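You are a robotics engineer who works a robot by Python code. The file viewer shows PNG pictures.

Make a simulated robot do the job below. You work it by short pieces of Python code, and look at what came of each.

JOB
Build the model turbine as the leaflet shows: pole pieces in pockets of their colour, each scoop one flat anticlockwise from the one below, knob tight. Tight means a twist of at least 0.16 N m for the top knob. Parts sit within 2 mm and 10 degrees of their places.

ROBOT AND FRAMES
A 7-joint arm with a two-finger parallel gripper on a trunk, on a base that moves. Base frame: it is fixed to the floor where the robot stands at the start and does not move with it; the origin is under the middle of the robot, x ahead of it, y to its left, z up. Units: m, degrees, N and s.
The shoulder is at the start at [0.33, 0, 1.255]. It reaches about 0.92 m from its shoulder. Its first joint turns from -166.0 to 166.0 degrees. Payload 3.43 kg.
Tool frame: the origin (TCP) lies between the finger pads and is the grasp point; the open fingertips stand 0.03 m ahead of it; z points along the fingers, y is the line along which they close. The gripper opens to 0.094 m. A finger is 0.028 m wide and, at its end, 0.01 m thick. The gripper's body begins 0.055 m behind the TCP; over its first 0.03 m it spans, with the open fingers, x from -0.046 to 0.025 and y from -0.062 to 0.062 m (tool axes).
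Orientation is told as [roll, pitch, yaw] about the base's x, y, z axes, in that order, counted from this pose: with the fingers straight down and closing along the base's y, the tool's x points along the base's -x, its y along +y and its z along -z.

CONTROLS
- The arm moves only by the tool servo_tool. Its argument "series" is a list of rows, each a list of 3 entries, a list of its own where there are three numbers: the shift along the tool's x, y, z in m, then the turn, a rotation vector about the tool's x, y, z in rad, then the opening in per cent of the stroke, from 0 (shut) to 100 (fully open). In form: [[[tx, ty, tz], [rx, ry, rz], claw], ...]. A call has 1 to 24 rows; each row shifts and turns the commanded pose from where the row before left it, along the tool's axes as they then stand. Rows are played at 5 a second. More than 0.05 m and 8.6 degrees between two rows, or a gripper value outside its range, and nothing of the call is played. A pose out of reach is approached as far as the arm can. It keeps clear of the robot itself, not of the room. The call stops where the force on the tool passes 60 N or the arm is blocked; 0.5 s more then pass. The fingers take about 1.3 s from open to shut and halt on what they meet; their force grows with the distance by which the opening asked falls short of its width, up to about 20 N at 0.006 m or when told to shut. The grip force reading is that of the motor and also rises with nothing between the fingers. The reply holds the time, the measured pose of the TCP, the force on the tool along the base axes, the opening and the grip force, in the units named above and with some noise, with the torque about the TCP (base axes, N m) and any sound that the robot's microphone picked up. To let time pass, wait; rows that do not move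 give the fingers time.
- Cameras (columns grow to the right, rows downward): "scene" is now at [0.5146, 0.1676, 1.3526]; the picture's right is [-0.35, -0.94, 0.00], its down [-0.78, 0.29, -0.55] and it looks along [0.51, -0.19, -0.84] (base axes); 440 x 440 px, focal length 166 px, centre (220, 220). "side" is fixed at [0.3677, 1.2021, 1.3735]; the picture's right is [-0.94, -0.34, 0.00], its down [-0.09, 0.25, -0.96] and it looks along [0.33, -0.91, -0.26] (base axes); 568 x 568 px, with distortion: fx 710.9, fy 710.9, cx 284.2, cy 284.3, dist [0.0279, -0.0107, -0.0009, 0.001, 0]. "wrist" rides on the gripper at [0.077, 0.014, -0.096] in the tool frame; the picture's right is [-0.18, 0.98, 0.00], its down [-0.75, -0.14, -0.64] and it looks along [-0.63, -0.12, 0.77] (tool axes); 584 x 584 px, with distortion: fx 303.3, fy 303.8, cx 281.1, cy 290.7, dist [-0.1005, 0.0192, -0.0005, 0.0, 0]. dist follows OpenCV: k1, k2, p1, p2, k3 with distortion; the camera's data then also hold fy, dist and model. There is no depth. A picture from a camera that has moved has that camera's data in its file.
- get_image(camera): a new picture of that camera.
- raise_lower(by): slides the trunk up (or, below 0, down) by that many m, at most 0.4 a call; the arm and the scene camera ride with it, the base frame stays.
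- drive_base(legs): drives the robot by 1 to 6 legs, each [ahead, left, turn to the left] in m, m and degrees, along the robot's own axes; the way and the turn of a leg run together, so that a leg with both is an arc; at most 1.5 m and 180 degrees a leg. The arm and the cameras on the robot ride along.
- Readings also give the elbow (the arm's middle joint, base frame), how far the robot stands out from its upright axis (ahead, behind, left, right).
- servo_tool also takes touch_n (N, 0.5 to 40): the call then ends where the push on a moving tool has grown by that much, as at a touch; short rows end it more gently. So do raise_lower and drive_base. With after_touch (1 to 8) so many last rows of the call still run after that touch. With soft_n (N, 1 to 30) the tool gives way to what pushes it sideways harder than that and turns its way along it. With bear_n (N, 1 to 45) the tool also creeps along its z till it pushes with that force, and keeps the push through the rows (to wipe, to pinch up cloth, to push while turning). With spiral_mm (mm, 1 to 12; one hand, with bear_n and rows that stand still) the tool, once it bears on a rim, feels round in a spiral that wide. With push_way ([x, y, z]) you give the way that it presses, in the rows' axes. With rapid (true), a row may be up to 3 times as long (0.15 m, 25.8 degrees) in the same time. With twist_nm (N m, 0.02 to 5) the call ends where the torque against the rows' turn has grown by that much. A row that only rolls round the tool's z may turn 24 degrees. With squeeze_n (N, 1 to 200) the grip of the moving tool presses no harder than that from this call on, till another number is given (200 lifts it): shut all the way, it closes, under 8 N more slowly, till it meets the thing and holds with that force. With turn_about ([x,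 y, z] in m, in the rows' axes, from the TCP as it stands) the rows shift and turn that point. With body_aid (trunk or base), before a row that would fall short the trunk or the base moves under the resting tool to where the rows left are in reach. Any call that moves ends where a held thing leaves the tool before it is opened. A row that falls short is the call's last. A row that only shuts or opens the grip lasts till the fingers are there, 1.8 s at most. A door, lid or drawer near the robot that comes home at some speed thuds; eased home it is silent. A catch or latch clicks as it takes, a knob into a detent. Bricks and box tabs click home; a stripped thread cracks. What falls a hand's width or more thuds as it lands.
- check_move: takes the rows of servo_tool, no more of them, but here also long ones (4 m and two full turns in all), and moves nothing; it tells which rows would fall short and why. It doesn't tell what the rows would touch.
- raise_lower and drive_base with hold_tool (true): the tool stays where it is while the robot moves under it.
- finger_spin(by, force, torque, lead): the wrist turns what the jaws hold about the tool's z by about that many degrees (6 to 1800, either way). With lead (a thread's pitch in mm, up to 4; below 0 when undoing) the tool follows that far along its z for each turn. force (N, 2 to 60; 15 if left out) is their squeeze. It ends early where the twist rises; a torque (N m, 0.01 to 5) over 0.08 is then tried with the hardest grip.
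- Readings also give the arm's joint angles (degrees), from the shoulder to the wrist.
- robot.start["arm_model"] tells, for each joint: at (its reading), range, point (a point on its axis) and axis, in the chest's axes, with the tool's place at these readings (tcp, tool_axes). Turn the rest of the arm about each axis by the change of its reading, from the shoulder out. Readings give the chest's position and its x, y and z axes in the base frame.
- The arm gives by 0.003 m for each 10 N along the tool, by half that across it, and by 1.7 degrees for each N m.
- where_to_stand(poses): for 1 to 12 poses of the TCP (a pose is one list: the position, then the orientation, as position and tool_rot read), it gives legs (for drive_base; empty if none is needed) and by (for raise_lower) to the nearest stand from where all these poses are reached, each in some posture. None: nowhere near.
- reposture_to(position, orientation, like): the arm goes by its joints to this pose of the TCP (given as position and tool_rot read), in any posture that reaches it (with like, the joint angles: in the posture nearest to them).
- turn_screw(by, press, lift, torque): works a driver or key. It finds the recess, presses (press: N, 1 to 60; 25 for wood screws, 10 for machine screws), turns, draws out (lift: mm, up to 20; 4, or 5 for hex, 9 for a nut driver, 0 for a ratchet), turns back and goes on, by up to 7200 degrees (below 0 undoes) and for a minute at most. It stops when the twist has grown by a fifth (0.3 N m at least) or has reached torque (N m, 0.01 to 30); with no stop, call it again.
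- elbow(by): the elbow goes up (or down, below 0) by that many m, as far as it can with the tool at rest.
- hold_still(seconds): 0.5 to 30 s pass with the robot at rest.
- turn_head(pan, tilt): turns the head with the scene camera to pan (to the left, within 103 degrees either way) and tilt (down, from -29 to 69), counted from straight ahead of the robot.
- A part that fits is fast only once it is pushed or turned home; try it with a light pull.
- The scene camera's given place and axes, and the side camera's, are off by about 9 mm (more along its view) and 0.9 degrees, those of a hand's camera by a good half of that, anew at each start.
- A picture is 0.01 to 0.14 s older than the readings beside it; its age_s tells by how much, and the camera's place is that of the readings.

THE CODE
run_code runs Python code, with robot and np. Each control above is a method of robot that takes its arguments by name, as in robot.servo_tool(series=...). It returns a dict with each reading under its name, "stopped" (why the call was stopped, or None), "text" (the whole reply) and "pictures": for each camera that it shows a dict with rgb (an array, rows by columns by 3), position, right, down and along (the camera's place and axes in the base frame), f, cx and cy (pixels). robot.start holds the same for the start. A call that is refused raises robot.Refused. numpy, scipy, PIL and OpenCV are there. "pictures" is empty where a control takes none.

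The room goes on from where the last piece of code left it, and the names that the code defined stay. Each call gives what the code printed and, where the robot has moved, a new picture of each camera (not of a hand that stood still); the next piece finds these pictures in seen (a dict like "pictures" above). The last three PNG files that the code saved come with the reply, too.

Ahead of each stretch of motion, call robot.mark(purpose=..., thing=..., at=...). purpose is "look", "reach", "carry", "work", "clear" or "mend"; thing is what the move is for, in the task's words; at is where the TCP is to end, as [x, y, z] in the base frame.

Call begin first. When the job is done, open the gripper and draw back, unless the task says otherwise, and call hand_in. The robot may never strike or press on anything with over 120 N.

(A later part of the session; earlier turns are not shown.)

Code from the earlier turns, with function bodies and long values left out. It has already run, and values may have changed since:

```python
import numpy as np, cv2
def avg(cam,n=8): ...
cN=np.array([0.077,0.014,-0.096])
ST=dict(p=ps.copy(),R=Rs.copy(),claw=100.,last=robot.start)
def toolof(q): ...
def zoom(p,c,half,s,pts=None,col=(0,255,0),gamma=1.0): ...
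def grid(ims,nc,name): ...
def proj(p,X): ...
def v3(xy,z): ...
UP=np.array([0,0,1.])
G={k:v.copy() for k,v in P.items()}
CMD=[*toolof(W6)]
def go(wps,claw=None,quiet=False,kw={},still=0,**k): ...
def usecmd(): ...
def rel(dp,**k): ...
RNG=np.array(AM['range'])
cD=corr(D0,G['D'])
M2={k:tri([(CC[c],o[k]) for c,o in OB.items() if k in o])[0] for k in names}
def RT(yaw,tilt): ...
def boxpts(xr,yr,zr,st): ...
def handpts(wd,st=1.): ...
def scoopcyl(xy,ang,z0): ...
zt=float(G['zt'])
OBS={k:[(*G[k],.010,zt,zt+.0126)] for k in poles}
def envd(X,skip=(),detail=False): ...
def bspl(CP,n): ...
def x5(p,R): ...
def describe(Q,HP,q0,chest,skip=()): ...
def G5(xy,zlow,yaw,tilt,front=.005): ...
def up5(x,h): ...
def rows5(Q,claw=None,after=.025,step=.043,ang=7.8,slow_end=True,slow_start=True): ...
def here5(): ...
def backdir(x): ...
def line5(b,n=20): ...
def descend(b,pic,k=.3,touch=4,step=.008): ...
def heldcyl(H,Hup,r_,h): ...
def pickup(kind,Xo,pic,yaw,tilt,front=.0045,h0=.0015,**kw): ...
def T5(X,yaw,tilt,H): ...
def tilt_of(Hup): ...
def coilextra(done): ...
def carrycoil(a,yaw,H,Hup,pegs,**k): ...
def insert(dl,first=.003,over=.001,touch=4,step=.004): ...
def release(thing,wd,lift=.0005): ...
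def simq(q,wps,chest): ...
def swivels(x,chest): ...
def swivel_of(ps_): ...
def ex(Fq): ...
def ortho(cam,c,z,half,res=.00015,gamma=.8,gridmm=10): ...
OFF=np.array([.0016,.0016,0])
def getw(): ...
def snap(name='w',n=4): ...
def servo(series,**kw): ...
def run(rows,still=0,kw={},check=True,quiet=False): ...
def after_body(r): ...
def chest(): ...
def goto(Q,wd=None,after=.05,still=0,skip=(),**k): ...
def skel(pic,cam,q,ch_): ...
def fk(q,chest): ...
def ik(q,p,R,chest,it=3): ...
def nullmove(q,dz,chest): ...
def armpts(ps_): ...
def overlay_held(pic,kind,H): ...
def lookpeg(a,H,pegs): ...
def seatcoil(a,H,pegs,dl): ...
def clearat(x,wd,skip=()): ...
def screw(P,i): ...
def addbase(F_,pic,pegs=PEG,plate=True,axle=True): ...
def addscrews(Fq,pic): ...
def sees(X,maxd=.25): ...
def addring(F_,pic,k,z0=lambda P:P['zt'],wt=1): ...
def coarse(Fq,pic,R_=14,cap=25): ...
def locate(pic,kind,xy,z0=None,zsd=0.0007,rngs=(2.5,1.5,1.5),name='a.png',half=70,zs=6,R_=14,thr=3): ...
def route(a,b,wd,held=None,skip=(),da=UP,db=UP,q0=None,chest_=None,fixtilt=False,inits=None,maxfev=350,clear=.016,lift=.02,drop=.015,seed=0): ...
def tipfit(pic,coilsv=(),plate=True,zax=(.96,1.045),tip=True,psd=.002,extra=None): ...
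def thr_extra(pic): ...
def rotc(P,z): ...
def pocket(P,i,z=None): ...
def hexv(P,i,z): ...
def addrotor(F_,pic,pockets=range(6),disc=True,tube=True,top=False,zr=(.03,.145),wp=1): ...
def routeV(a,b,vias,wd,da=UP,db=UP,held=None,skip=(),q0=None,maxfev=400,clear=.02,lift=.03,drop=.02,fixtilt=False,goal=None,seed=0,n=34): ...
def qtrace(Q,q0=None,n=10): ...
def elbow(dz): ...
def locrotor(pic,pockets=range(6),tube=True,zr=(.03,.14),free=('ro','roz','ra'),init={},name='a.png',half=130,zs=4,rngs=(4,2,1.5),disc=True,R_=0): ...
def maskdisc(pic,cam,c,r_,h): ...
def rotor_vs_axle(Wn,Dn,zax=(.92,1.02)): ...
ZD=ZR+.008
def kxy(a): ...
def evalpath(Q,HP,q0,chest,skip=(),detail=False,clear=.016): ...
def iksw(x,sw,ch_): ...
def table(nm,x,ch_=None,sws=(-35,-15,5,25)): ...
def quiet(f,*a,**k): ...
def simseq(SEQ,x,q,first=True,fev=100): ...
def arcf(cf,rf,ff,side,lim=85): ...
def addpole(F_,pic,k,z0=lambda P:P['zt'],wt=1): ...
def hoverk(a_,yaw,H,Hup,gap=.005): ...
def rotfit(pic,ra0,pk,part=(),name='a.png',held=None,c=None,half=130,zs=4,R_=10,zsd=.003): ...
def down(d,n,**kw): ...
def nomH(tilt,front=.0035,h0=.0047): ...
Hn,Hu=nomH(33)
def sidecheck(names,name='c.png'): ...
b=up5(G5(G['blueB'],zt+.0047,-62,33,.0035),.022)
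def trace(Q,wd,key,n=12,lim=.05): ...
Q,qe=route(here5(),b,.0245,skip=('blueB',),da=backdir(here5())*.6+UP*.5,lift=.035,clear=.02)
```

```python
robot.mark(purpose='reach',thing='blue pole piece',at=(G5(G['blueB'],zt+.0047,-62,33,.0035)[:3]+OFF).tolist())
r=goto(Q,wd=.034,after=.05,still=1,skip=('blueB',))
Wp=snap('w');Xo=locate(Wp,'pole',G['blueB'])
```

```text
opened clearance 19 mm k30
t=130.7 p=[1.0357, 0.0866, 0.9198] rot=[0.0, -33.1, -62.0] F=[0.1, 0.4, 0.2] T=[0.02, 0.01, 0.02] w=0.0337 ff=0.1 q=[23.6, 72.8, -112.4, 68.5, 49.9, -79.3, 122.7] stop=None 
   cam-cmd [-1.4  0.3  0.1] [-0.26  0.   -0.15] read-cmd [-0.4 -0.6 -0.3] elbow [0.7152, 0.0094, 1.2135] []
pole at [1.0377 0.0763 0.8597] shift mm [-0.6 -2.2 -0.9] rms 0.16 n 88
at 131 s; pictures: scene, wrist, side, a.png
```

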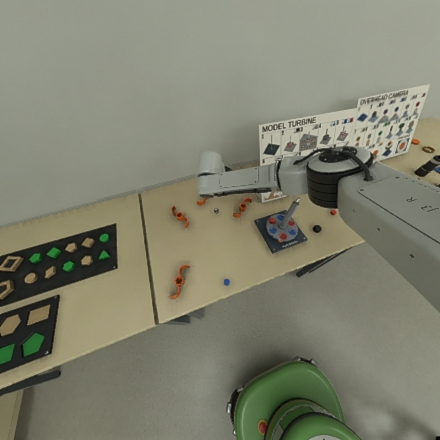

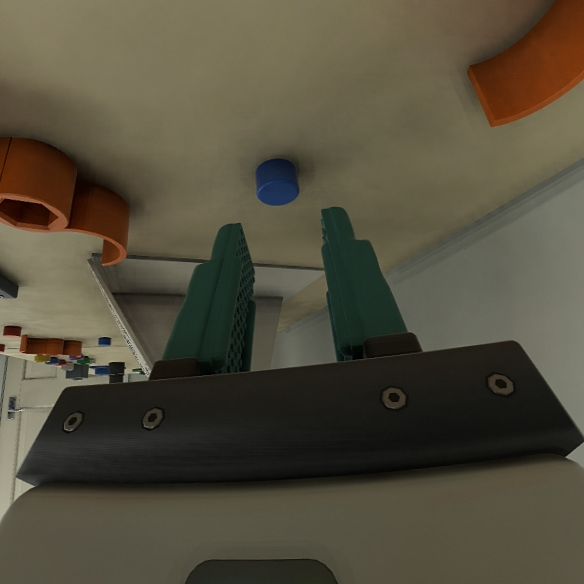

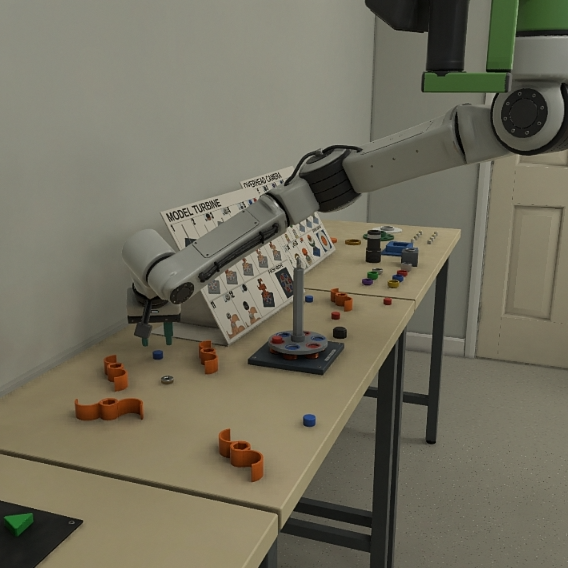

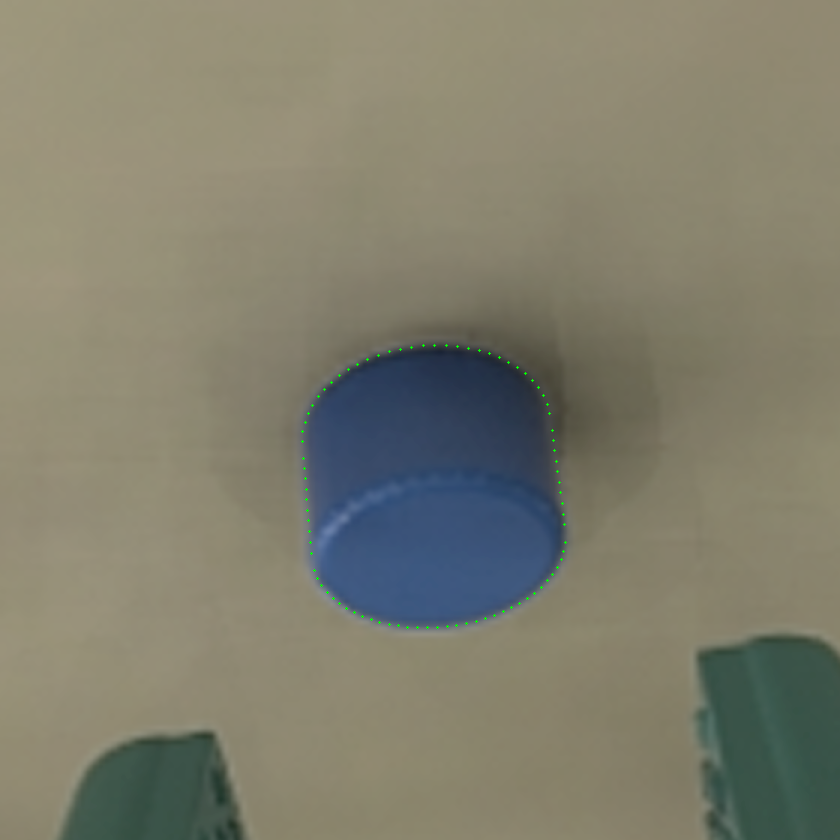

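```python
H,Hup=pickup('pole',Xo,Wp,-62,33,front=.0035,h0=.0055)
OBS.pop('blueB',None)
h=hoverk(90,-64,H,Hup)
Q,qe=route(here5(),h,.0186,held=heldcyl(H,Hup,.01,.0133),fixtilt=True,lift=.03,drop=.012)
```

```text
t=132.1 p=[1.0358, 0.0836, 0.8973] rot=[0.1, -33.2, -62.0] F=[-0.6, 0.9, 0.1] T=[0.01, -0.01, 0.03] w=0.0337 ff=0.1 q=[22.7, 70.6, -112.9, 64.8, 48.7, -76.9, 122.1] stop=None 
   cam-cmd [ 0.3 -0.4 -0.3] [-0.24 -0.11 -0.05] read-cmd [-0.9 -1.1 -0.5] elbow [0.7168, 0.0158, 1.2001] []
t=133.0 p=[1.0353, 0.0841, 0.8974] rot=[0.1, -33.2, -62.0] F=[-0.3, 0.0, 0.5] T=[-0.02, 0.0, 0.0] w=0.0187 ff=20.1 q=[22.9, 70.6, -112.9, 65.1, 48.6, -77.0, 122.1] stop=None 
pole at [1.0368 0.0752 0.8596] shift mm [-0.8 -1.  -0.1] rms 0.14 n 76
in hand [ 0.0153 -0.0002  0.0362] front/height of low corner mm [2.3 5.9]
cost 0.294 ctrl [[1.035, 0.083, 0.928, -62.0, 33.0], [0.904, 0.055, 0.955, -62.716, 33.116], [0.836, 0.036, 0.944, -62.9, 33.232], [0.785, 0.021, 0.95, -64.0, 33.349]]
 len 0.28 hand: all -2mm table, mid 12mm k30, end 5mm disc; arm 68mm axle; limit 16 (j6); ikerr 0.1; end q [  59.   74. -128.  126.   33.  -99.  144.] elbow [ 0.59 -0.17  1.21]
at 133 s; pictures: scene, wrist, side, b.png
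```

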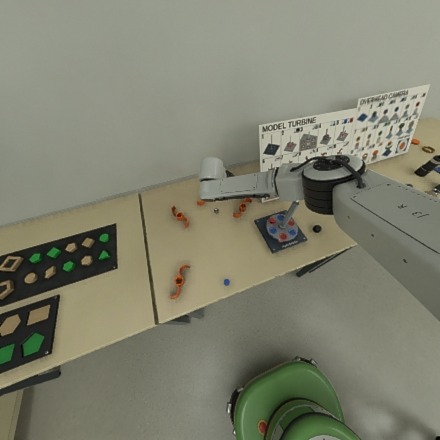

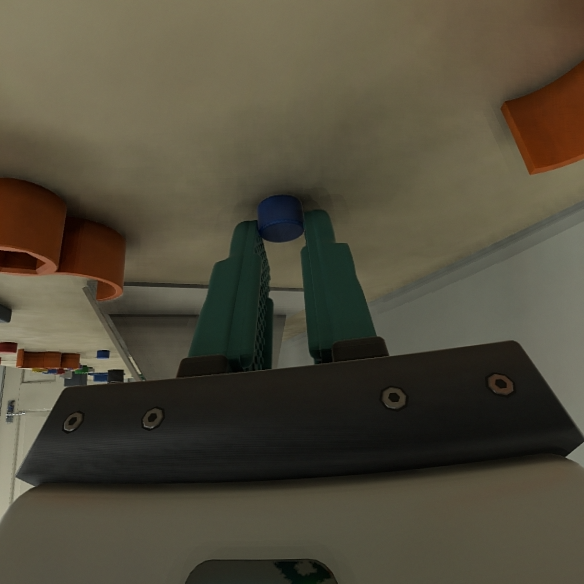

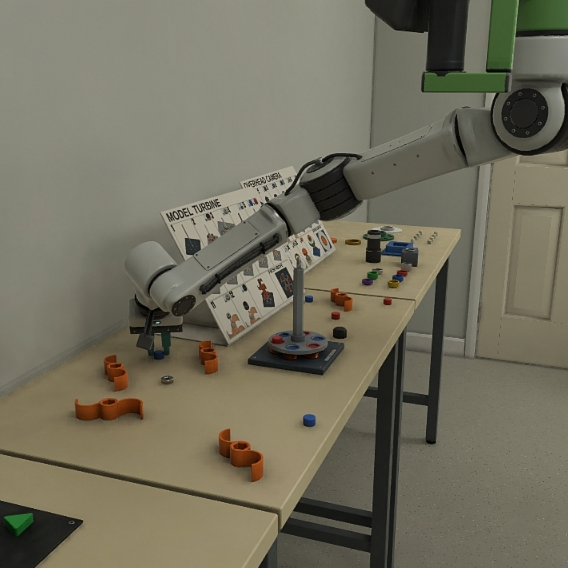

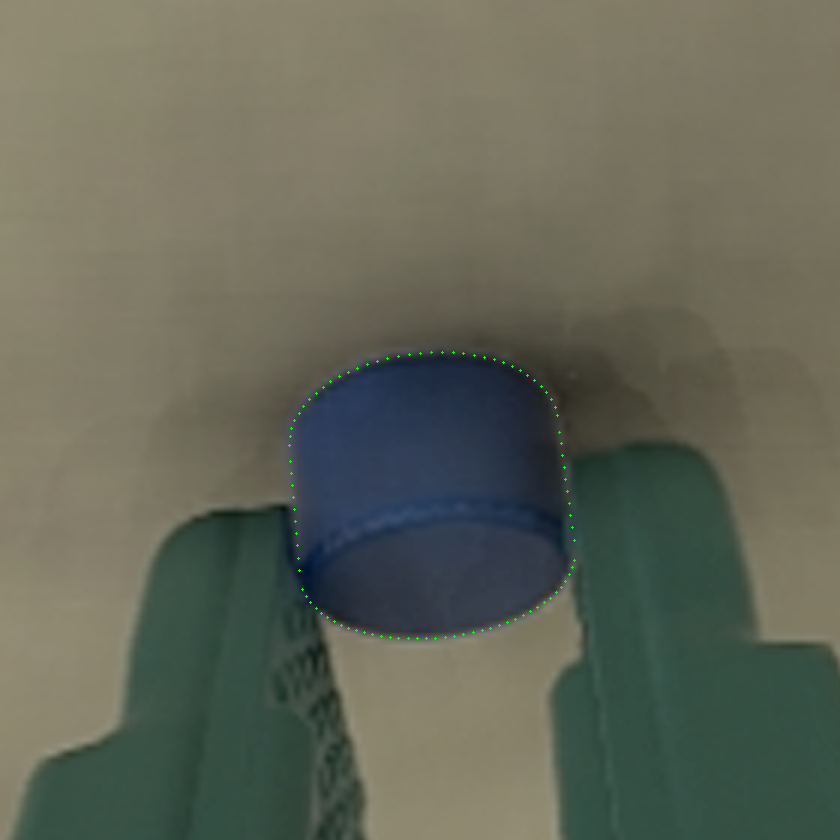

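```python
def closer(H,d):
    u=cN-H;return H+d*u/np.linalg.norm(u)
H=closer(H,.001)
robot.mark(purpose='carry',thing='blue pole piece',at=(Q[-1,:3]+OFF-[0,0,.009]).tolist())
r=goto(Q,still=1)
Wn=snap('w');pts,Xh=overlay_held(Wn,'pole',H)
P=rotfit(Wn,-30,[3],[1,2],held=pts,half=150,zs=3);print('dl',(pocket(P,2)-Xh)*1e3)
```

```text
t=135.3 p=[0.7868, 0.0206, 0.9353] rot=[0.0, -33.3, -64.2] F=[-0.4, 1.7, -0.4] T=[-0.03, -0.02, 0.01] w=0.0187 ff=19.8 q=[58.7, 73.8, -128.3, 125.5, 33.3, -98.4, 144.7] stop=None 
   cam-cmd [-0.  -1.5 -3.3] [-0.07  0.11 -0.16] read-cmd [-0.  -1.6 -2.6] elbow [0.5872, -0.1635, 1.2125] []
rotor [-1.6  1.8  2.7] angle -29.08 rms 0.50 n 196
dl [-1.8821  2.5404  0.3207]
at 135 s; pictures: scene, wrist, side, a.png
```

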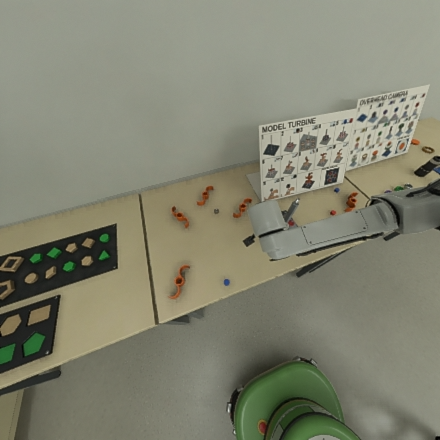

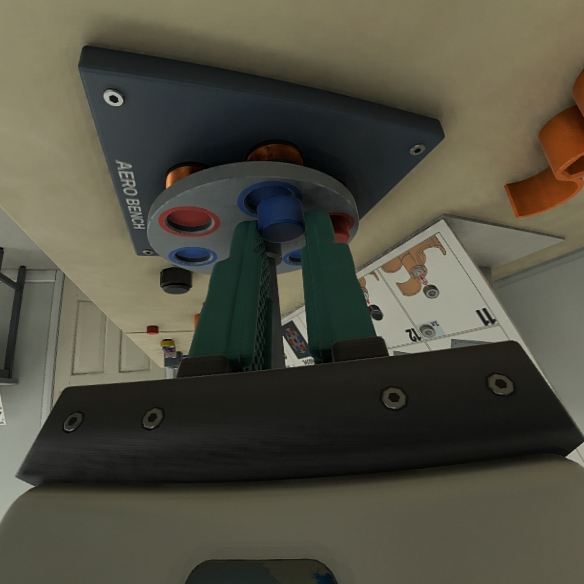

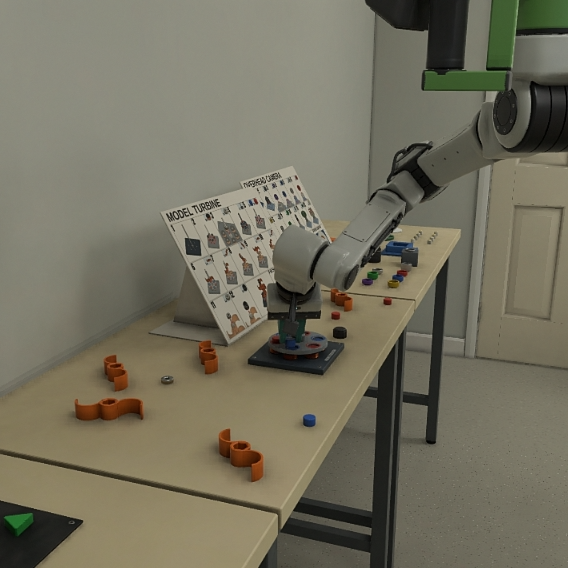

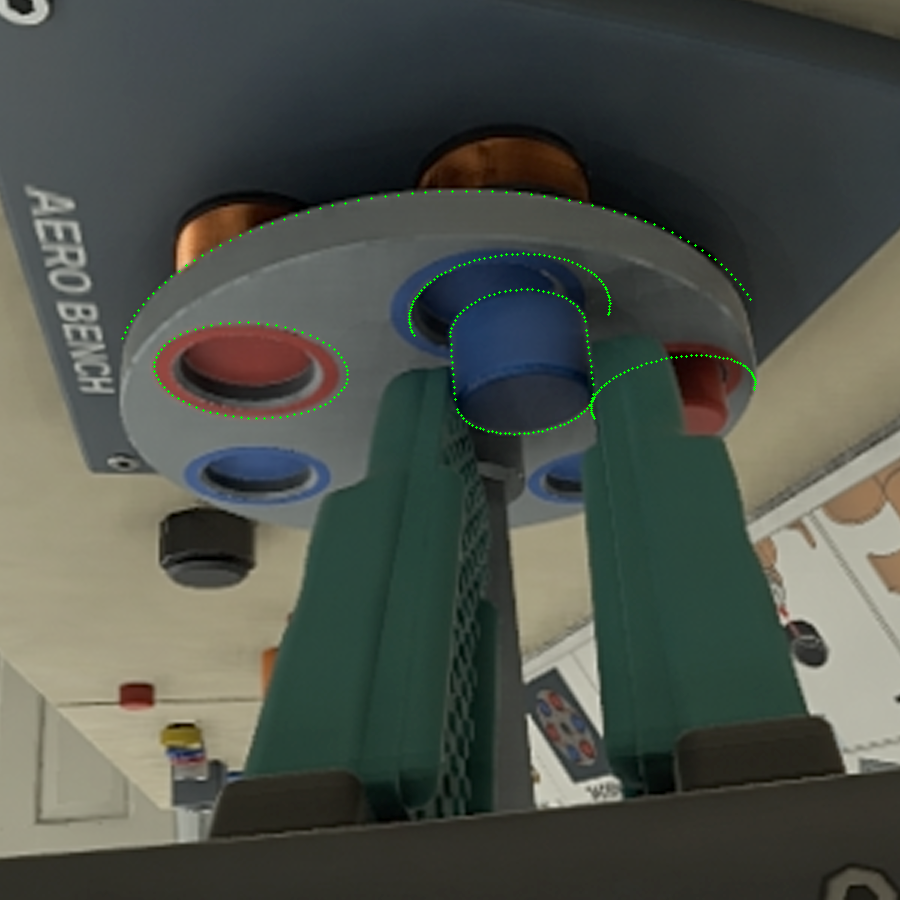

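```python
import io,contextlib
def rotbest(pic,ra0,pk,part=(),held=None,spread=(-8,-4,0,4,8),**kw):
    out=[]
    for d in spread:
        with contextlib.redirect_stdout(io.StringIO()) as s:
            try: P=rotfit(pic,ra0+d,pk,part,name=None)
            except Exception as e: continue
        t=s.getvalue().split();out.append((float(t[-3])*300/int(t[-1]),ra0+d,s.getvalue().strip()))
    out.sort();print([o[2] for o in out[:3]])
    return rotfit(pic,out[0][1],pk,part,held=held,**kw)
P=rotbest(Wn,-28,[3,4],[2],held=pts,half=150,zs=3);print('dl',(pocket(P,2)-Xh)*1e3)
```

```text
['rotor [-1.2 -1.6 -0.5] angle -25.72 rms 0.12 n 280', 'rotor [-1.2 -1.6 -0.5] angle -25.72 rms 0.12 n 280', 'rotor [-0.   0.4 -0.6] angle -22.04 rms 0.26 n 198']
rotor [-1.2 -1.6 -0.5] angle -25.72 rms 0.12 n 280
dl [-3.83   -1.0291 -2.8694]
at 135 s; pictures: a.png
```

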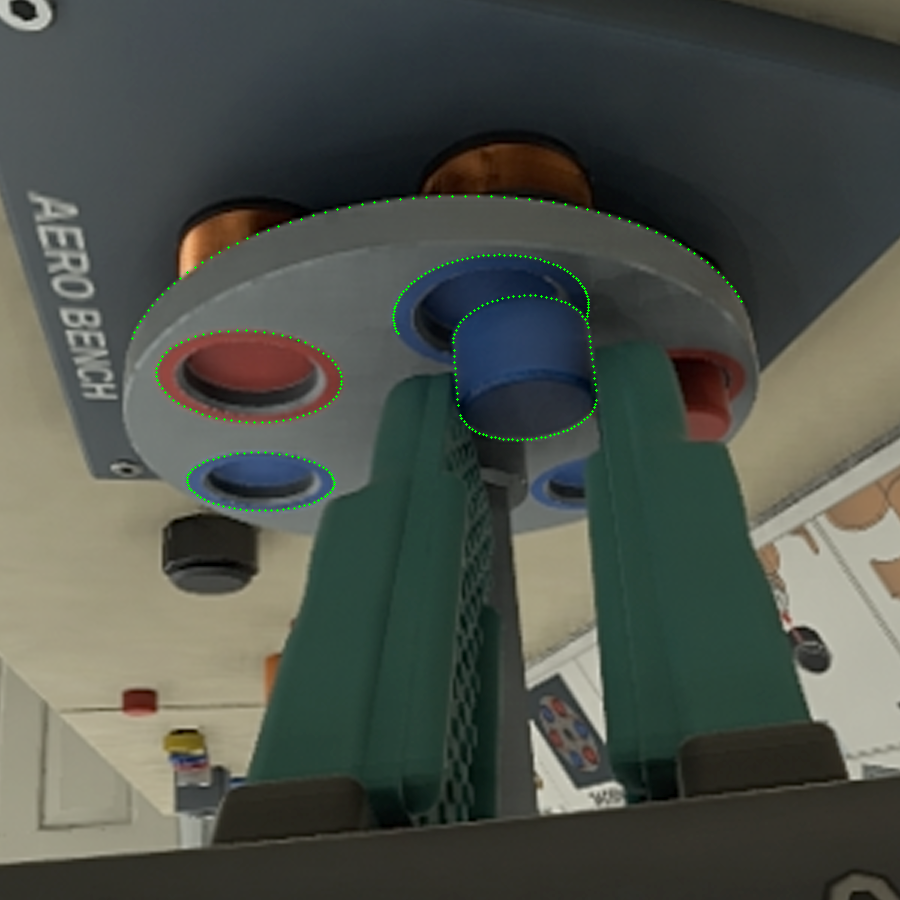

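```python
Wn=snap('w');pts,Xh=overlay_held(Wn,'pole',H);print('cam-cmd',(toolof(Wn)[0]-CMD[0])*1e3)
P=rotfit(Wn,-25.7,[3,4],[2],name=None);print('dl',(pocket(P,2)-Xh)*1e3)
print(robot.get_image(camera='wrist')['text'])
```

```text
cam-cmd [-0.0361 -1.4599 -3.3418]
rotor [-1.2 -1.6 -0.5] angle -25.72 rms 0.12 n 280
dl [-3.8289 -1.0302 -2.8712]
taken
at 135 s; pictures: none, as the robot has not moved
```

```python
dl=pocket(P,2)-Xh;dl[2]-=.0038
robot.mark(purpose='carry',thing='blue pole piece',at=(CMD[0]+dl+OFF).tolist())
z0=CMD[0][2]
r=insert(dl,first=.0003,over=.002,touch=6,step=.0022);print('sank',(z0-CMD[0][2])*1e3)
Wn=snap('w');pts,Xh=overlay_held(Wn,'pole',H);P=rotbest(Wn,-25.7,[3,4],[2],held=pts,spread=(-3,0,3),half=150,zs=3);print((Xh-pocket(P,2))*1e3)
```

```text
t=136.8 p=[0.7815, 0.0192, 0.9299] rot=[0.1, -33.6, -64.0] F=[0.6, -0.7, 2.1] T=[0.01, 0.06, 0.0] w=0.0187 ff=20.0 q=[58.9, 73.8, -129.7, 125.6, 32.4, -97.9, 145.7] stop=None 
   cam-cmd [-1.4 -0.9  0. ] [-0.1   0.04 -0.08] read-cmd [-1.5 -2.   0.7] elbow [0.5837, -0.1677, 1.2117] []
sank 8.67115860964951
['rotor [-1.4 -2.   0.1] angle -23.61 rms 0.11 n 245', 'rotor [-1.4 -2.   0.1] angle -23.61 rms 0.11 n 245', 'rotor [-2.   1.1  2.8] angle -26.91 rms 0.45 n 212']
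rotor [-1.4 -2.   0.1] angle -23.61 rms 0.11 n 245
[-0.1981  0.157  -3.997 ]
at 137 s; pictures: scene, wrist, side, a.png
```

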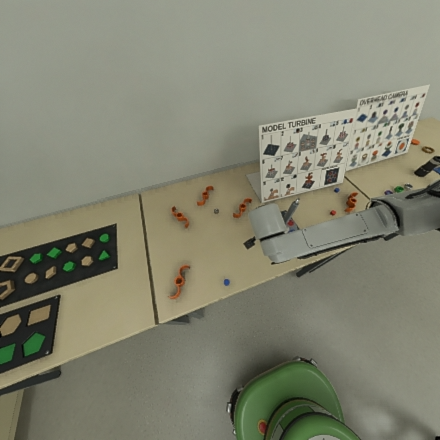

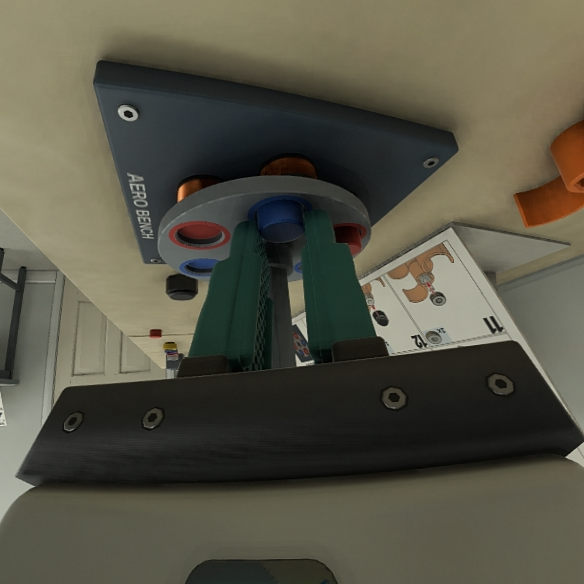

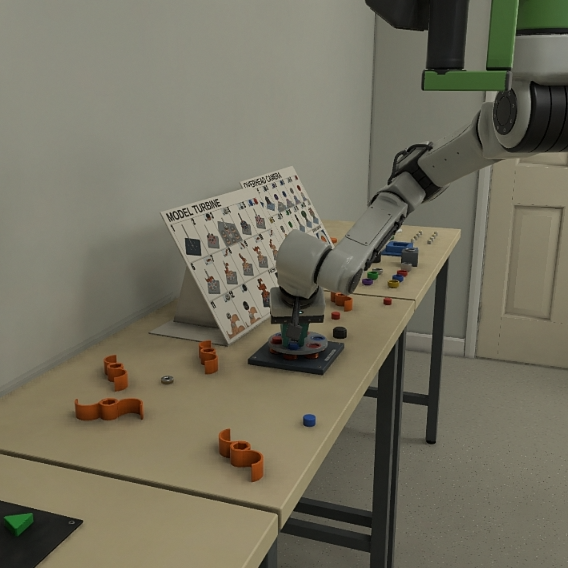

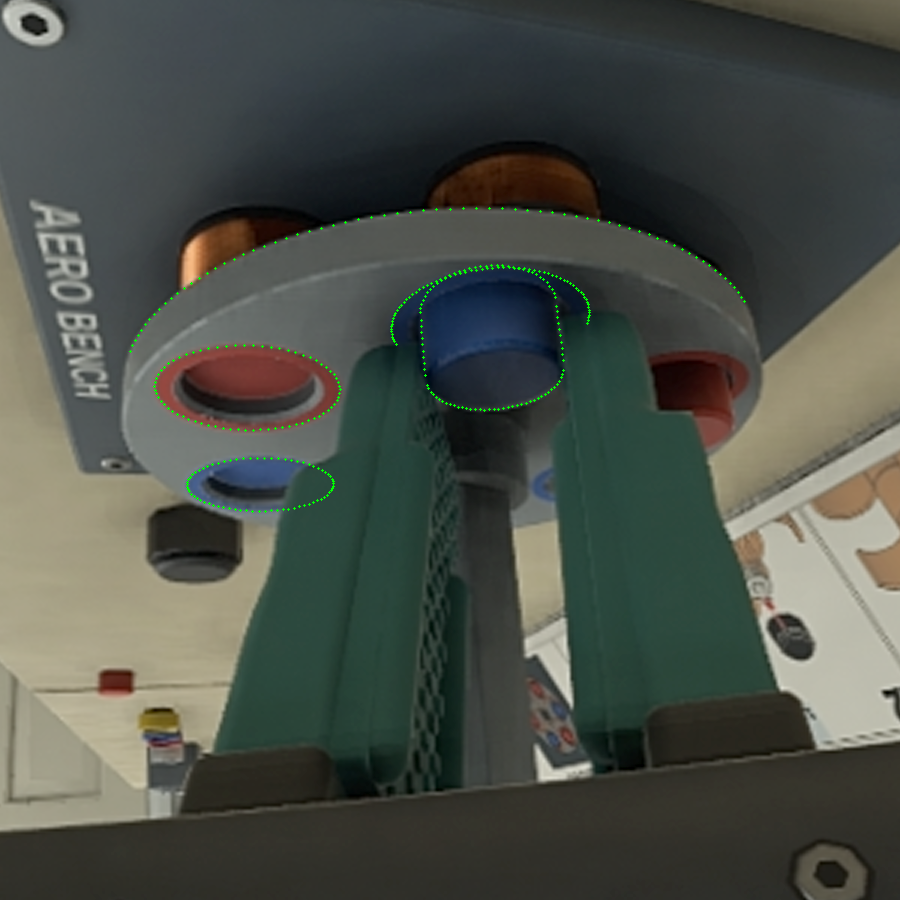

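```python
r=release('blue pole piece',.0255,lift=0)
RA=-23.6
def setk(filled):
    for k in [k for k in OBS if k[0]=='k' and k[1:].isdigit()]: OBS.pop(k)
    for i in filled: OBS[f'k{i}']=[(*kxy(RA+60*i),.01,ZD,ZD+.0095)]
FILLED=[1,2];setk(FILLED)
print('swivel',swivel_of(ST['last']['joint angles']))
for tl in(20,27,33):
  Hn,Hu=nomH(tl,h0=.0052)
  for yw in(-50,-20,10,40):
    table(f'{tl} blueA {yw}',G5(G['blueA'],zt+.0052,yw,tl,.0035))
  for yw in(-10,10,36,50):
    x=hoverk(RA+240,yw,Hn,Hu,-.004);table(f'{tl} k4 {yw}',x);print('      ',{k:float(v) for k,v in clearat(x,.025).items()})
```

```text
t=137.8 p=[0.782, 0.0195, 0.9274] rot=[0.0, -33.4, -64.1] F=[-0.2, -0.4, 0.6] T=[0.02, -0.03, -0.02] w=0.0258 ff=0.0 q=[58.8, 73.8, -129.7, 125.6, 32.4, -97.8, 145.6] stop=None 
   cam-cmd [-3.  -0.4 -0.1] [-0.12  0.01 -0.03] read-cmd [-1.  -1.7 -1.8] elbow [0.5846, -0.1678, 1.2124] ['mean force: [0.29, -0.24, -0.04]']
Traceback (most recent call last):
  File "code107", line 8, in <module>
    print('swivel',swivel_of(ST['last']['joint angles']))
                   ~~~~~~~~~^^^^^^^^^^^^^^^^^^^^^^^^^^^^
  File "code34", line 3, in swivel_of
    u=ps_[5]-ps_[1];u/=np.linalg.norm(u);rt=np.cross(u,UP);rt/=np.linalg.norm(rt);uu=np.cross(rt,u);el=ps_[3]-ps_[1];return np.degrees(np.arctan2(el@uu,el@rt))
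                                            ~~~~~~~~^^^^^^
ValueError: At least one array has zero dimension
at 138 s; pictures: scene, wrist, side
```

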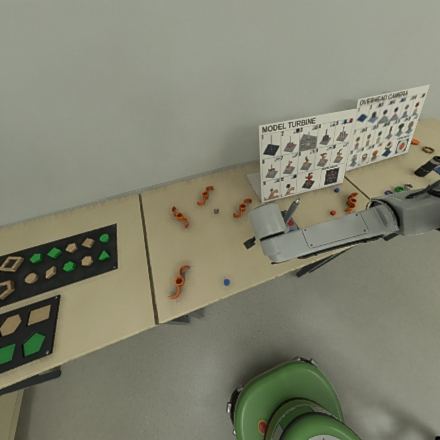

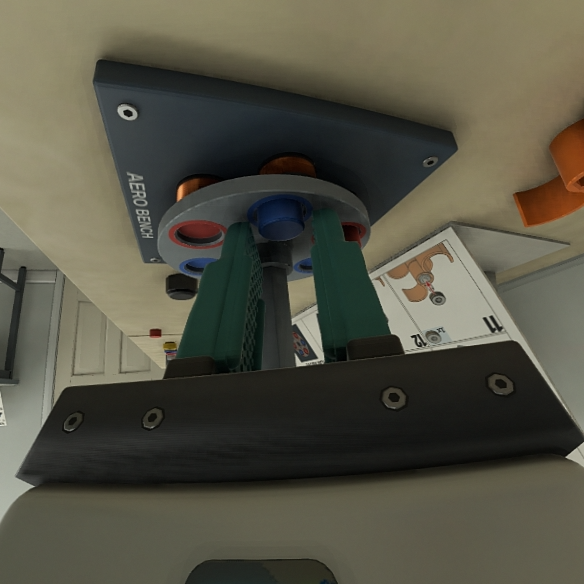

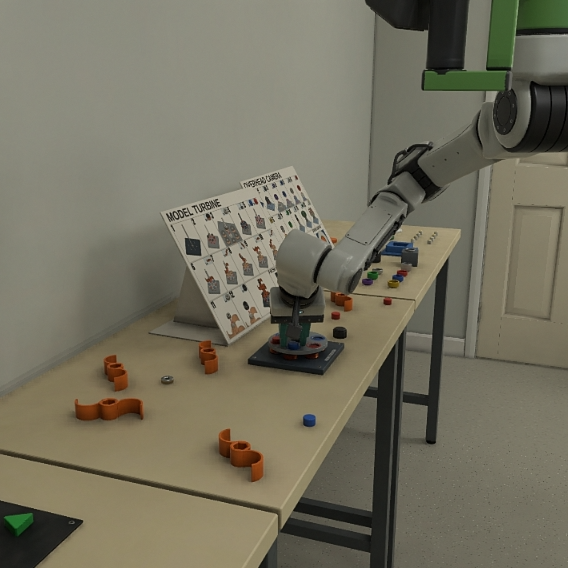

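```python
def sw(q=None): return round(float(swivel_of(fk(np.array(ST['last']['joint angles'] if q is None else q),chest())[2])),1)
print('swivel',sw())
for tl in(22,30):
  Hn,Hu=nomH(tl,h0=.0052)
  for yw in(-60,-30,0,30):
    table(f'{tl} blueA {yw}',G5(G['blueA'],zt+.0052,yw,tl,.0035))
  for yw in(0,20,36,50):
    x=hoverk(RA+240,yw,Hn,Hu,-.004);table(f'{tl} k4 {yw}',x);print('      ',{k:float(v) for k,v in clearat(x,.025).items()})
```

```text
swivel 1.9
22 blueA -60 j6: -2 q5,6=27,-117 c144 | j7:  4 q5,6=40,-107 c181 | j7: -7 q5,6=49,-93 c116 | j7:  3 q5,6=54,-78 c183
22 blueA -30 j6:  6 q5,6=14,-109 c139 | j3: 13 q5,6=25,-101 c170 | j3:  8 q5,6=32,-90 c111 | j3: -0 q5,6=36,-78 c167
22 blueA 0 j3:  9 q5,6=7,-95 c138 | j3:  7 q5,6=13,-90 c163 | j3:  2 q5,6=17,-82 c115 | j3: -5 q5,6=18,-73 c141
22 blueA 30 j3:  8 q5,6=11,-83 c140 | j3:  6 q5,6=13,-75 c163 | j3:  1 q5,6=12,-68 c162 | j3: -6 q5,6=8,-60 c129
22 k4 0 j4: 18 q5,6=31,-82 c153 | j4: 18 q5,6=33,-70 c198 | j3: 16 q5,6=32,-57 c195 | j3:  6 q5,6=25,-44 c192
       {'axle': 6.6, 'disc': 1.2, 'tube': -0.8, 'low': 91.2}
22 k4 20 j4: 20 q5,6=41,-80 c155 | j4: 19 q5,6=44,-66 c205 | j3: 19 q5,6=42,-51 c202 | j3:  8 q5,6=34,-36 c196
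       {'axle': 12.9, 'disc': 1.2, 'tube': 3.9, 'low': 91.2}
22 k4 36 j4: 22 q5,6=50,-81 c86 | j4: 21 q5,6=54,-66 c90 | j4: 21 q5,6=54,-50 c94 | j3: 11 q5,6=49,-33 c203
       {'axle': 18.2, 'disc': 1.2, 'tube': 9.2, 'low': 91.2}
22 k4 50 j4: 24 q5,6=57,-84 c82 | j4: 24 q5,6=62,-68 c85 | j4: 24 q5,6=65,-51 c88 | j3: 15 q5,6=64,-33 c92
       {'axle': 13.6, 'disc': 1.2, 'tube': 4.6, 'low': 91.2}
30 blueA -60 j6: -8 q5,6=25,-123 c137 | j7: -1 q5,6=40,-114 c169 | j7: -3 q5,6=51,-101 c116 | j3:  6 q5,6=58,-85 c177
30 blueA -30 j6:  3 q5,6=6,-112 c131 | j6:  8 q5,6=19,-107 c155 | j3:  5 q5,6=29,-98 c107 | j7: -4 q5,6=35,-87 c170
30 blueA 0 j3:  2 q5,6=-5,-94 c130 | j3:  1 q5,6=2,-92 c144 | j3: -3 q5,6=7,-88 c110 | j3: -9 q5,6=10,-82 c138
30 blueA 30 j3: -0 q5,6=0,-74 c133 | j3: -1 q5,6=-1,-70 c143 | j3: -4 q5,6=-3,-67 c142 | j3:-11 q5,6=-6,-64 c122
30 k4 0 j4: 17 q5,6=24,-72 c148 | j4: 17 q5,6=23,-62 c180 | j3: 12 q5,6=18,-52 c174 | j3:  2 q5,6=8,-42 c171
       {'axle': 8.3, 'disc': 1.2, 'tube': 1.8, 'low': 87.5}
30 k4 20 j4: 18 q5,6=40,-71 c150 | j4: 18 q5,6=39,-57 c193 | j3: 16 q5,6=34,-42 c185 | j3:  4 q5,6=17,-29 c175
       {'axle': 14.6, 'disc': 1.2, 'tube': 6.5, 'low': 87.5}
30 k4 36 j4: 21 q5,6=53,-73 c152 | j4: 21 q5,6=55,-58 c201 | j3: 21 q5,6=53,-41 c199 | j3:  8 q5,6=40,-23 c188
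       {'axle': 19.6, 'disc': 1.2, 'tube': 11.1, 'low': 87.5}
30 k4 50 j4: 25 q5,6=62,-78 c102 | j4: 24 q5,6=67,-61 c105 | j4: 24 q5,6=70,-44 c107 | j3: 14 q5,6=68,-26 c199
       {'axle': 15.3, 'disc': 1.2, 'tube': 7.1, 'low': 87.5}
at 138 s; pictures: none, as the robot has not moved
```

```python
g=G5(G['blueA'],zt+.0052,-22,20,.0035);b=up5(g,.022)
Q,qe=route(here5(),b,.0255,skip=('blueA',),da=backdir(here5()),lift=.03,clear=.02)
trace(Q,.0255,'k2');print(sw(qe))
Hn,Hu=nomH(20,h0=.0052)
Q2,qe2=route(g,hoverk(RA+240,32,Hn,Hu),.0186,held=heldcyl(Hn,Hu,.01,.0133),skip=('blueA',),q0=qe,fixtilt=True,lift=.03,drop=.012,maxfev=150);print(sw(qe2))
```

```text
cost 0.341 ctrl [[0.774, 0.034, 0.954, -64.0, 33.349], [0.743, 0.099, 0.929, -47.112, 28.714], [0.713, 0.166, 0.927, -37.173, 25.036], [0.676, 0.241, 0.936, -22.0, 20.0]]
 len 0.26 hand: all 2mm disc, mid 19mm k2, end 27mm table; arm 109mm axle; limit 8 (j4); ikerr 0.0; end q [  38.   68. -134.  138.   28.  -96.  136.] elbow [ 0.66 -0.06  1.17]
k2 [(0, 2.3), (4, 2.3), (9, 3.0), (12, 5.4), (18, 9.5), (22, 12.2), (26, 14.7), (30, 17.1), (35, 99.0), (39, 99.0), (43, 99.0), (50, 99.0)]
-7.8
cost 0.551 ctrl [[0.676, 0.241, 0.95, -22.0, 20.0], [0.852, 0.117, 1.032, -28.919, 20.0], [0.688, 0.004, 0.997, 15.428, 20.0], [0.755, -0.052, 0.959, 32.0, 20.0]]
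 len 0.43 hand: all 0mm table, mid 12mm tube, end 5mm disc; arm 156mm axle; limit 3 (j3); ikerr 0.2; end q [  74.  100. -144.  125.   39.  -25.   46.] elbow [ 0.5  -0.23  1.37]
37.2
at 138 s; pictures: none, as the robot has not moved
```

```python
print(RNG)
h=hoverk(RA+240,32,Hn,Hu)
Qd=bspl([g,g+[0,0,.035,0,0],g+(h-g)*.4+[0,0,.03,0,0],g+(h-g)*.75+[-.015,0,.02,0,0],h+[0,0,.012,0,0],h],60)
describe(Qd,handpts(.0186,.8),qe,chest(),('blueA',))
o=evalpath(Qd,handpts(.0186,1.6),qe,chest(),('blueA',),True)
for x,a in list(zip(Qd,o))[::6]: print(x.round(3),a[6].round(0),sw(a[6]))
```

```text
[[-164.  164.]
 [ -66.  124.]
 [-147.  147.]
 [   2.  147.]
 [-164.  164.]
 [-115.  115.]
 [-172.  172.]]
 len 0.33 hand: all 5mm table, mid 6mm tube, end 9mm tube; arm 173mm table; limit -8 (j3); ikerr 0.2; end q [  65.  106. -155.  121.   15.  -14.   75.] elbow [ 0.55 -0.21  1.41]
[  0.676   0.241   0.899 -22.     20.   ] [  37.   66. -137.  135.   26.  -94.  136.] -7.5
[  0.68    0.227   0.923 -19.355  20.   ] [  40.   70. -136.  139.   27.  -93.  133.] -4.6
[  0.689   0.192   0.936 -12.902  20.   ] [  45.   76. -139.  142.   25.  -86.  126.] 3.1
[ 0.699  0.148  0.941 -4.864 20.   ] [  52.   84. -143.  143.   21.  -75.  116.] 12.9
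[ 0.708  0.107  0.944  2.7   20.   ] [  58.   90. -146.  142.   18.  -63.  106.] 21.9
[ 0.714  0.071  0.946  9.323 20.   ] [  62.   95. -148.  140.   17.  -52.   99.] 29.2
[ 0.722  0.038  0.947 15.415 20.   ] [  65.   99. -150.  137.   16.  -42.   92.] 35.5
[ 0.731  0.006  0.948 21.374 20.   ] [  66.  103. -151.  132.   15.  -32.   85.] 41.3
[ 0.743 -0.024  0.948 26.885 20.   ] [  66.  106. -153.  128.   15.  -22.   80.] 46.1
[ 0.752 -0.045  0.944 30.806 20.   ] [  66.  107. -155.  123.   15.  -16.   76.] 49.2
at 138 s; pictures: none, as the robot has not moved
```

```python
for s_ in(-20,-30,-40):
    q1=iksw(g,s_,chest());print(s_,q1.round(0),fk(q1,chest())[2][3].round(3))
    for yw in(25,32):
        h=hoverk(RA+240,yw,Hn,Hu)
        Qd=bspl([g,g+[0,0,.035,0,0],g+(h-g)*.4+[0,0,.03,0,0],g+(h-g)*.8+[-.025,0,.02,0,0],h+[-.004,-.003,.012,0,0],h],60)
        q2=describe(Qd,handpts(.0186,.8),q1,chest(),('blueA',));print(sw(q2))
```

```text
-20 [  44.   57. -134.  134.   21.  -99.  126.] [ 0.612 -0.071  1.118]
 len 0.33 hand: all 5mm table, mid 14mm tube, end 7mm tube; arm 171mm table; limit -1 (j3); ikerr 0.2; end q [  71.  102. -148.  125.   29.  -24.   64.] elbow [ 0.52 -0.23  1.38]
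40.6
 len 0.33 hand: all 5mm table, mid 12mm tube, end 9mm tube; arm 171mm table; limit -3 (j3); ikerr 0.2; end q [  69.  104. -150.  123.   28.  -19.   60.] elbow [ 0.53 -0.22  1.4 ]
44.6
-30 [  50.   50. -133.  133.   17. -103.  117.] [ 0.573 -0.07   1.082]
 len 0.33 hand: all 5mm table, mid 14mm tube, end 7mm tube; arm 152mm table; limit 4 (j4); ikerr 0.2; end q [  76.   97. -142.  126.   37.  -31.   52.] elbow [ 0.49 -0.24  1.36]
32.8
 len 0.33 hand: all 5mm table, mid 12mm tube, end 9mm tube; arm 152mm table; limit 2 (j3); ikerr 0.2; end q [  74.  100. -145.  125.   38.  -25.   47.] elbow [ 0.5  -0.23  1.37]
37.8
-40 [  56.   43. -132.  132.   11. -106.  108.] [ 0.533 -0.059  1.05 ]
 len 0.33 hand: all 5mm table, mid 14mm tube, end 7mm tube; arm 129mm table; limit 4 (j4); ikerr 0.2; end q [  82.   91. -135.  127.   44.  -39.   40.] elbow [ 0.46 -0.25  1.32]
22.5
 len 0.33 hand: all 5mm table, mid 12mm tube, end 9mm tube; arm 129mm table; limit 4 (j4); ikerr 0.2; end q [  80.   94. -137.  126.   47.  -33.   34.] elbow [ 0.47 -0.24  1.34]
27.9
at 138 s; pictures: none, as the robot has not moved
```

```python
robot.mark(purpose='reach',thing='blue pole piece',at=(g[:3]+OFF).tolist())
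r=goto(Q,wd=.034,after=.04,skip=('blueA',))
r=elbow(-.125);print(sw())
Wp=snap('w');Xo=locate(Wp,'pole',G['blueA'])
```

```text
opened clearance 23 mm k2
t=140.0 p=[0.6743, 0.2425, 0.9185] rot=[-0.4, -20.0, -21.7] F=[-0.1, -0.2, 0.6] T=[-0.01, -0.01, 0.0] w=0.0339 ff=0.1 q=[37.3, 67.2, -134.4, 138.4, 28.0, -96.8, 135.9] stop=None 
   cam-cmd [-2.3 -0.5 -1.6] [-0.36 -0.03  0.11] read-cmd [-3.5 -0.4 -2.3] elbow [0.6619, -0.0626, 1.1698] []
t=141.4 p=[0.6746, 0.2424, 0.9182] rot=[-0.3, -19.9, -21.8] F=[-0.3, -0.3, 0.6] T=[-0.02, 0.02, 0.01] w=0.0339 ff=0.0 q=[54.6, 42.9, -130.1, 135.5, 12.9, -110.0, 108.4] stop=None 
   cam-cmd [-2.  -0.6 -1.9] elbow [0.5397, -0.0584, 1.0485] []
-40.4
pole at [0.6774 0.2386 0.8591] shift mm [ 0.6 -2.4 -1.5] rms 0.13 n 88
at 141 s; pictures: scene, wrist, side, a.png
```

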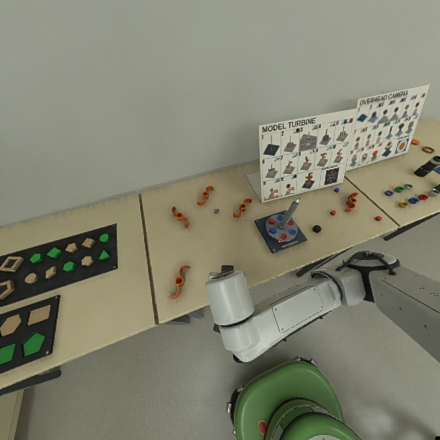

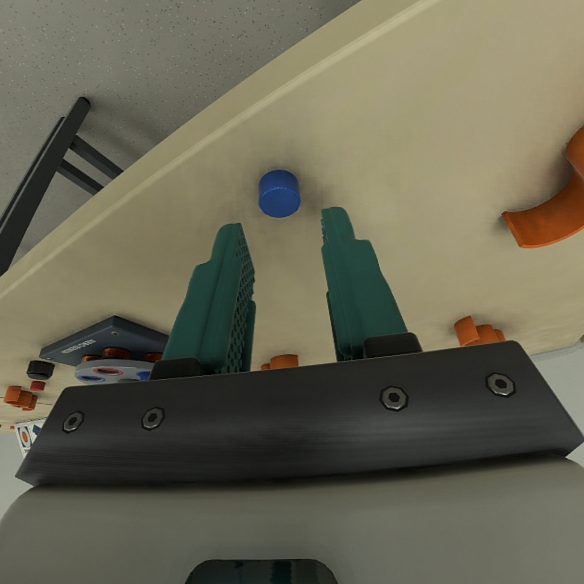

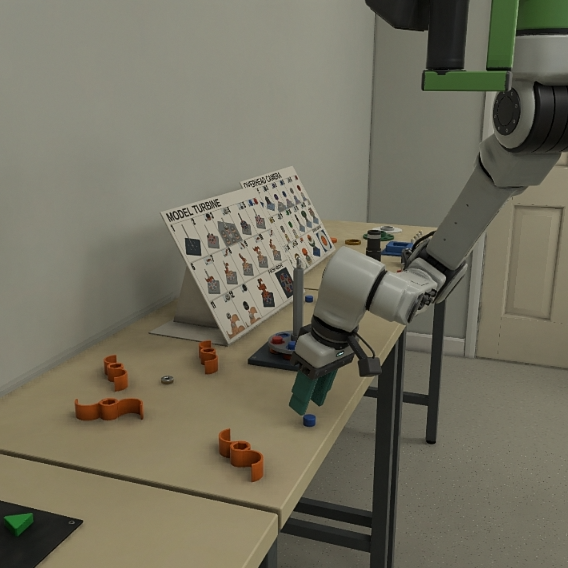

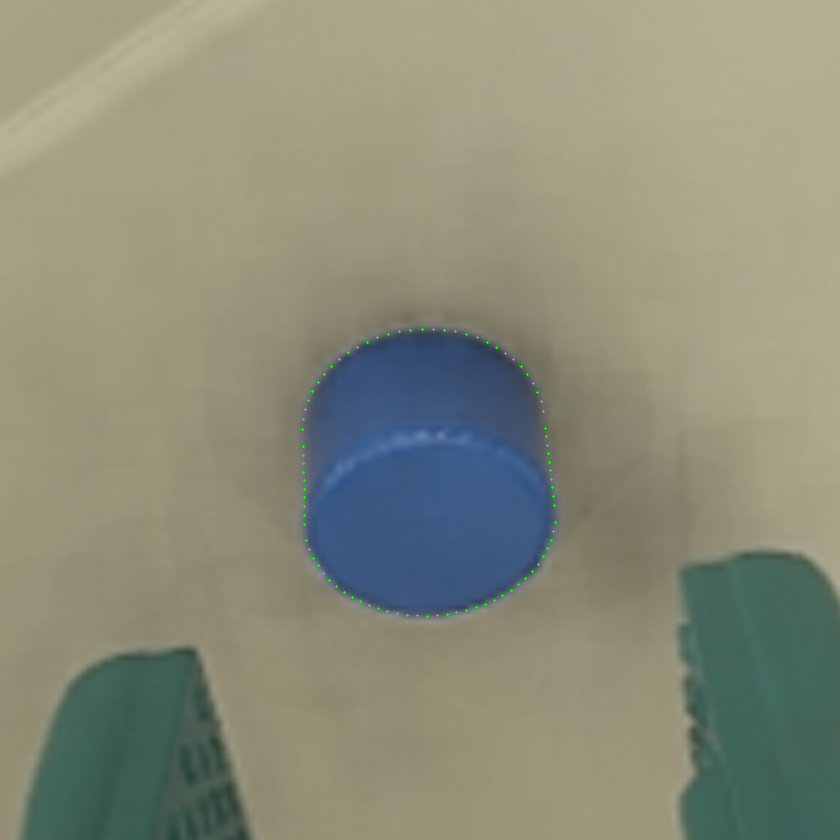

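```python
H,Hup=pickup('pole',Xo,Wp,-22,20,front=.003,h0=.006)
H=closer(H,.001)
OBS.pop('blueA',None)
g=here5();h=hoverk(RA+240,28,H,Hup,.006)
Q=bspl([g,g+[0,0,.035,0,0],g+(h-g)*.4+[0,0,.03,0,0],g+(h-g)*.8+[-.03,0,.02,0,0],h+[-.005,-.003,.012,0,0],h],120)
qe=describe(Q[::2],np.vstack([handpts(.0186,.8),heldcyl(H,Hup,.01,.0133)]),ST['last']['joint angles'],chest());print(sw(qe))
```

```text
t=142.8 p=[0.6768, 0.2391, 0.8985] rot=[-0.4, -20.1, -21.8] F=[0.1, 0.6, -0.8] T=[-0.01, 0.04, 0.03] w=0.0339 ff=0.0 q=[55.7, 43.2, -132.3, 132.6, 11.8, -106.3, 108.5] stop=None 
   cam-cmd [-3.1 -1.6 -1.1] [-0.4  -0.04  0.1 ] read-cmd [-3.9 -1.7 -1.3] elbow [0.5382, -0.061, 1.0506] []
t=143.6 p=[0.6769, 0.2404, 0.8978] rot=[-0.4, -20.1, -21.8] F=[-0.1, -1.1, 1.5] T=[-0.03, 0.03, -0.03] w=0.0188 ff=19.5 q=[55.6, 43.2, -132.2, 132.7, 11.8, -106.4, 108.4] stop=None 
pole at [0.6767 0.2373 0.8598] shift mm [-0.7 -1.4  0.7] rms 0.21 n 76
in hand [ 0.0137 -0.      0.0377] front/height of low corner mm [3.  7.1]
 len 0.33 hand: all -0mm table, mid 14mm tube, end 7mm tube; arm 131mm table; limit 4 (j4); ikerr 0.2; end q [  81.   93. -135.  127.   45.  -36.   38.] elbow [ 0.46 -0.25  1.33]
25.0
at 144 s; pictures: scene, wrist, side, b.png
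```

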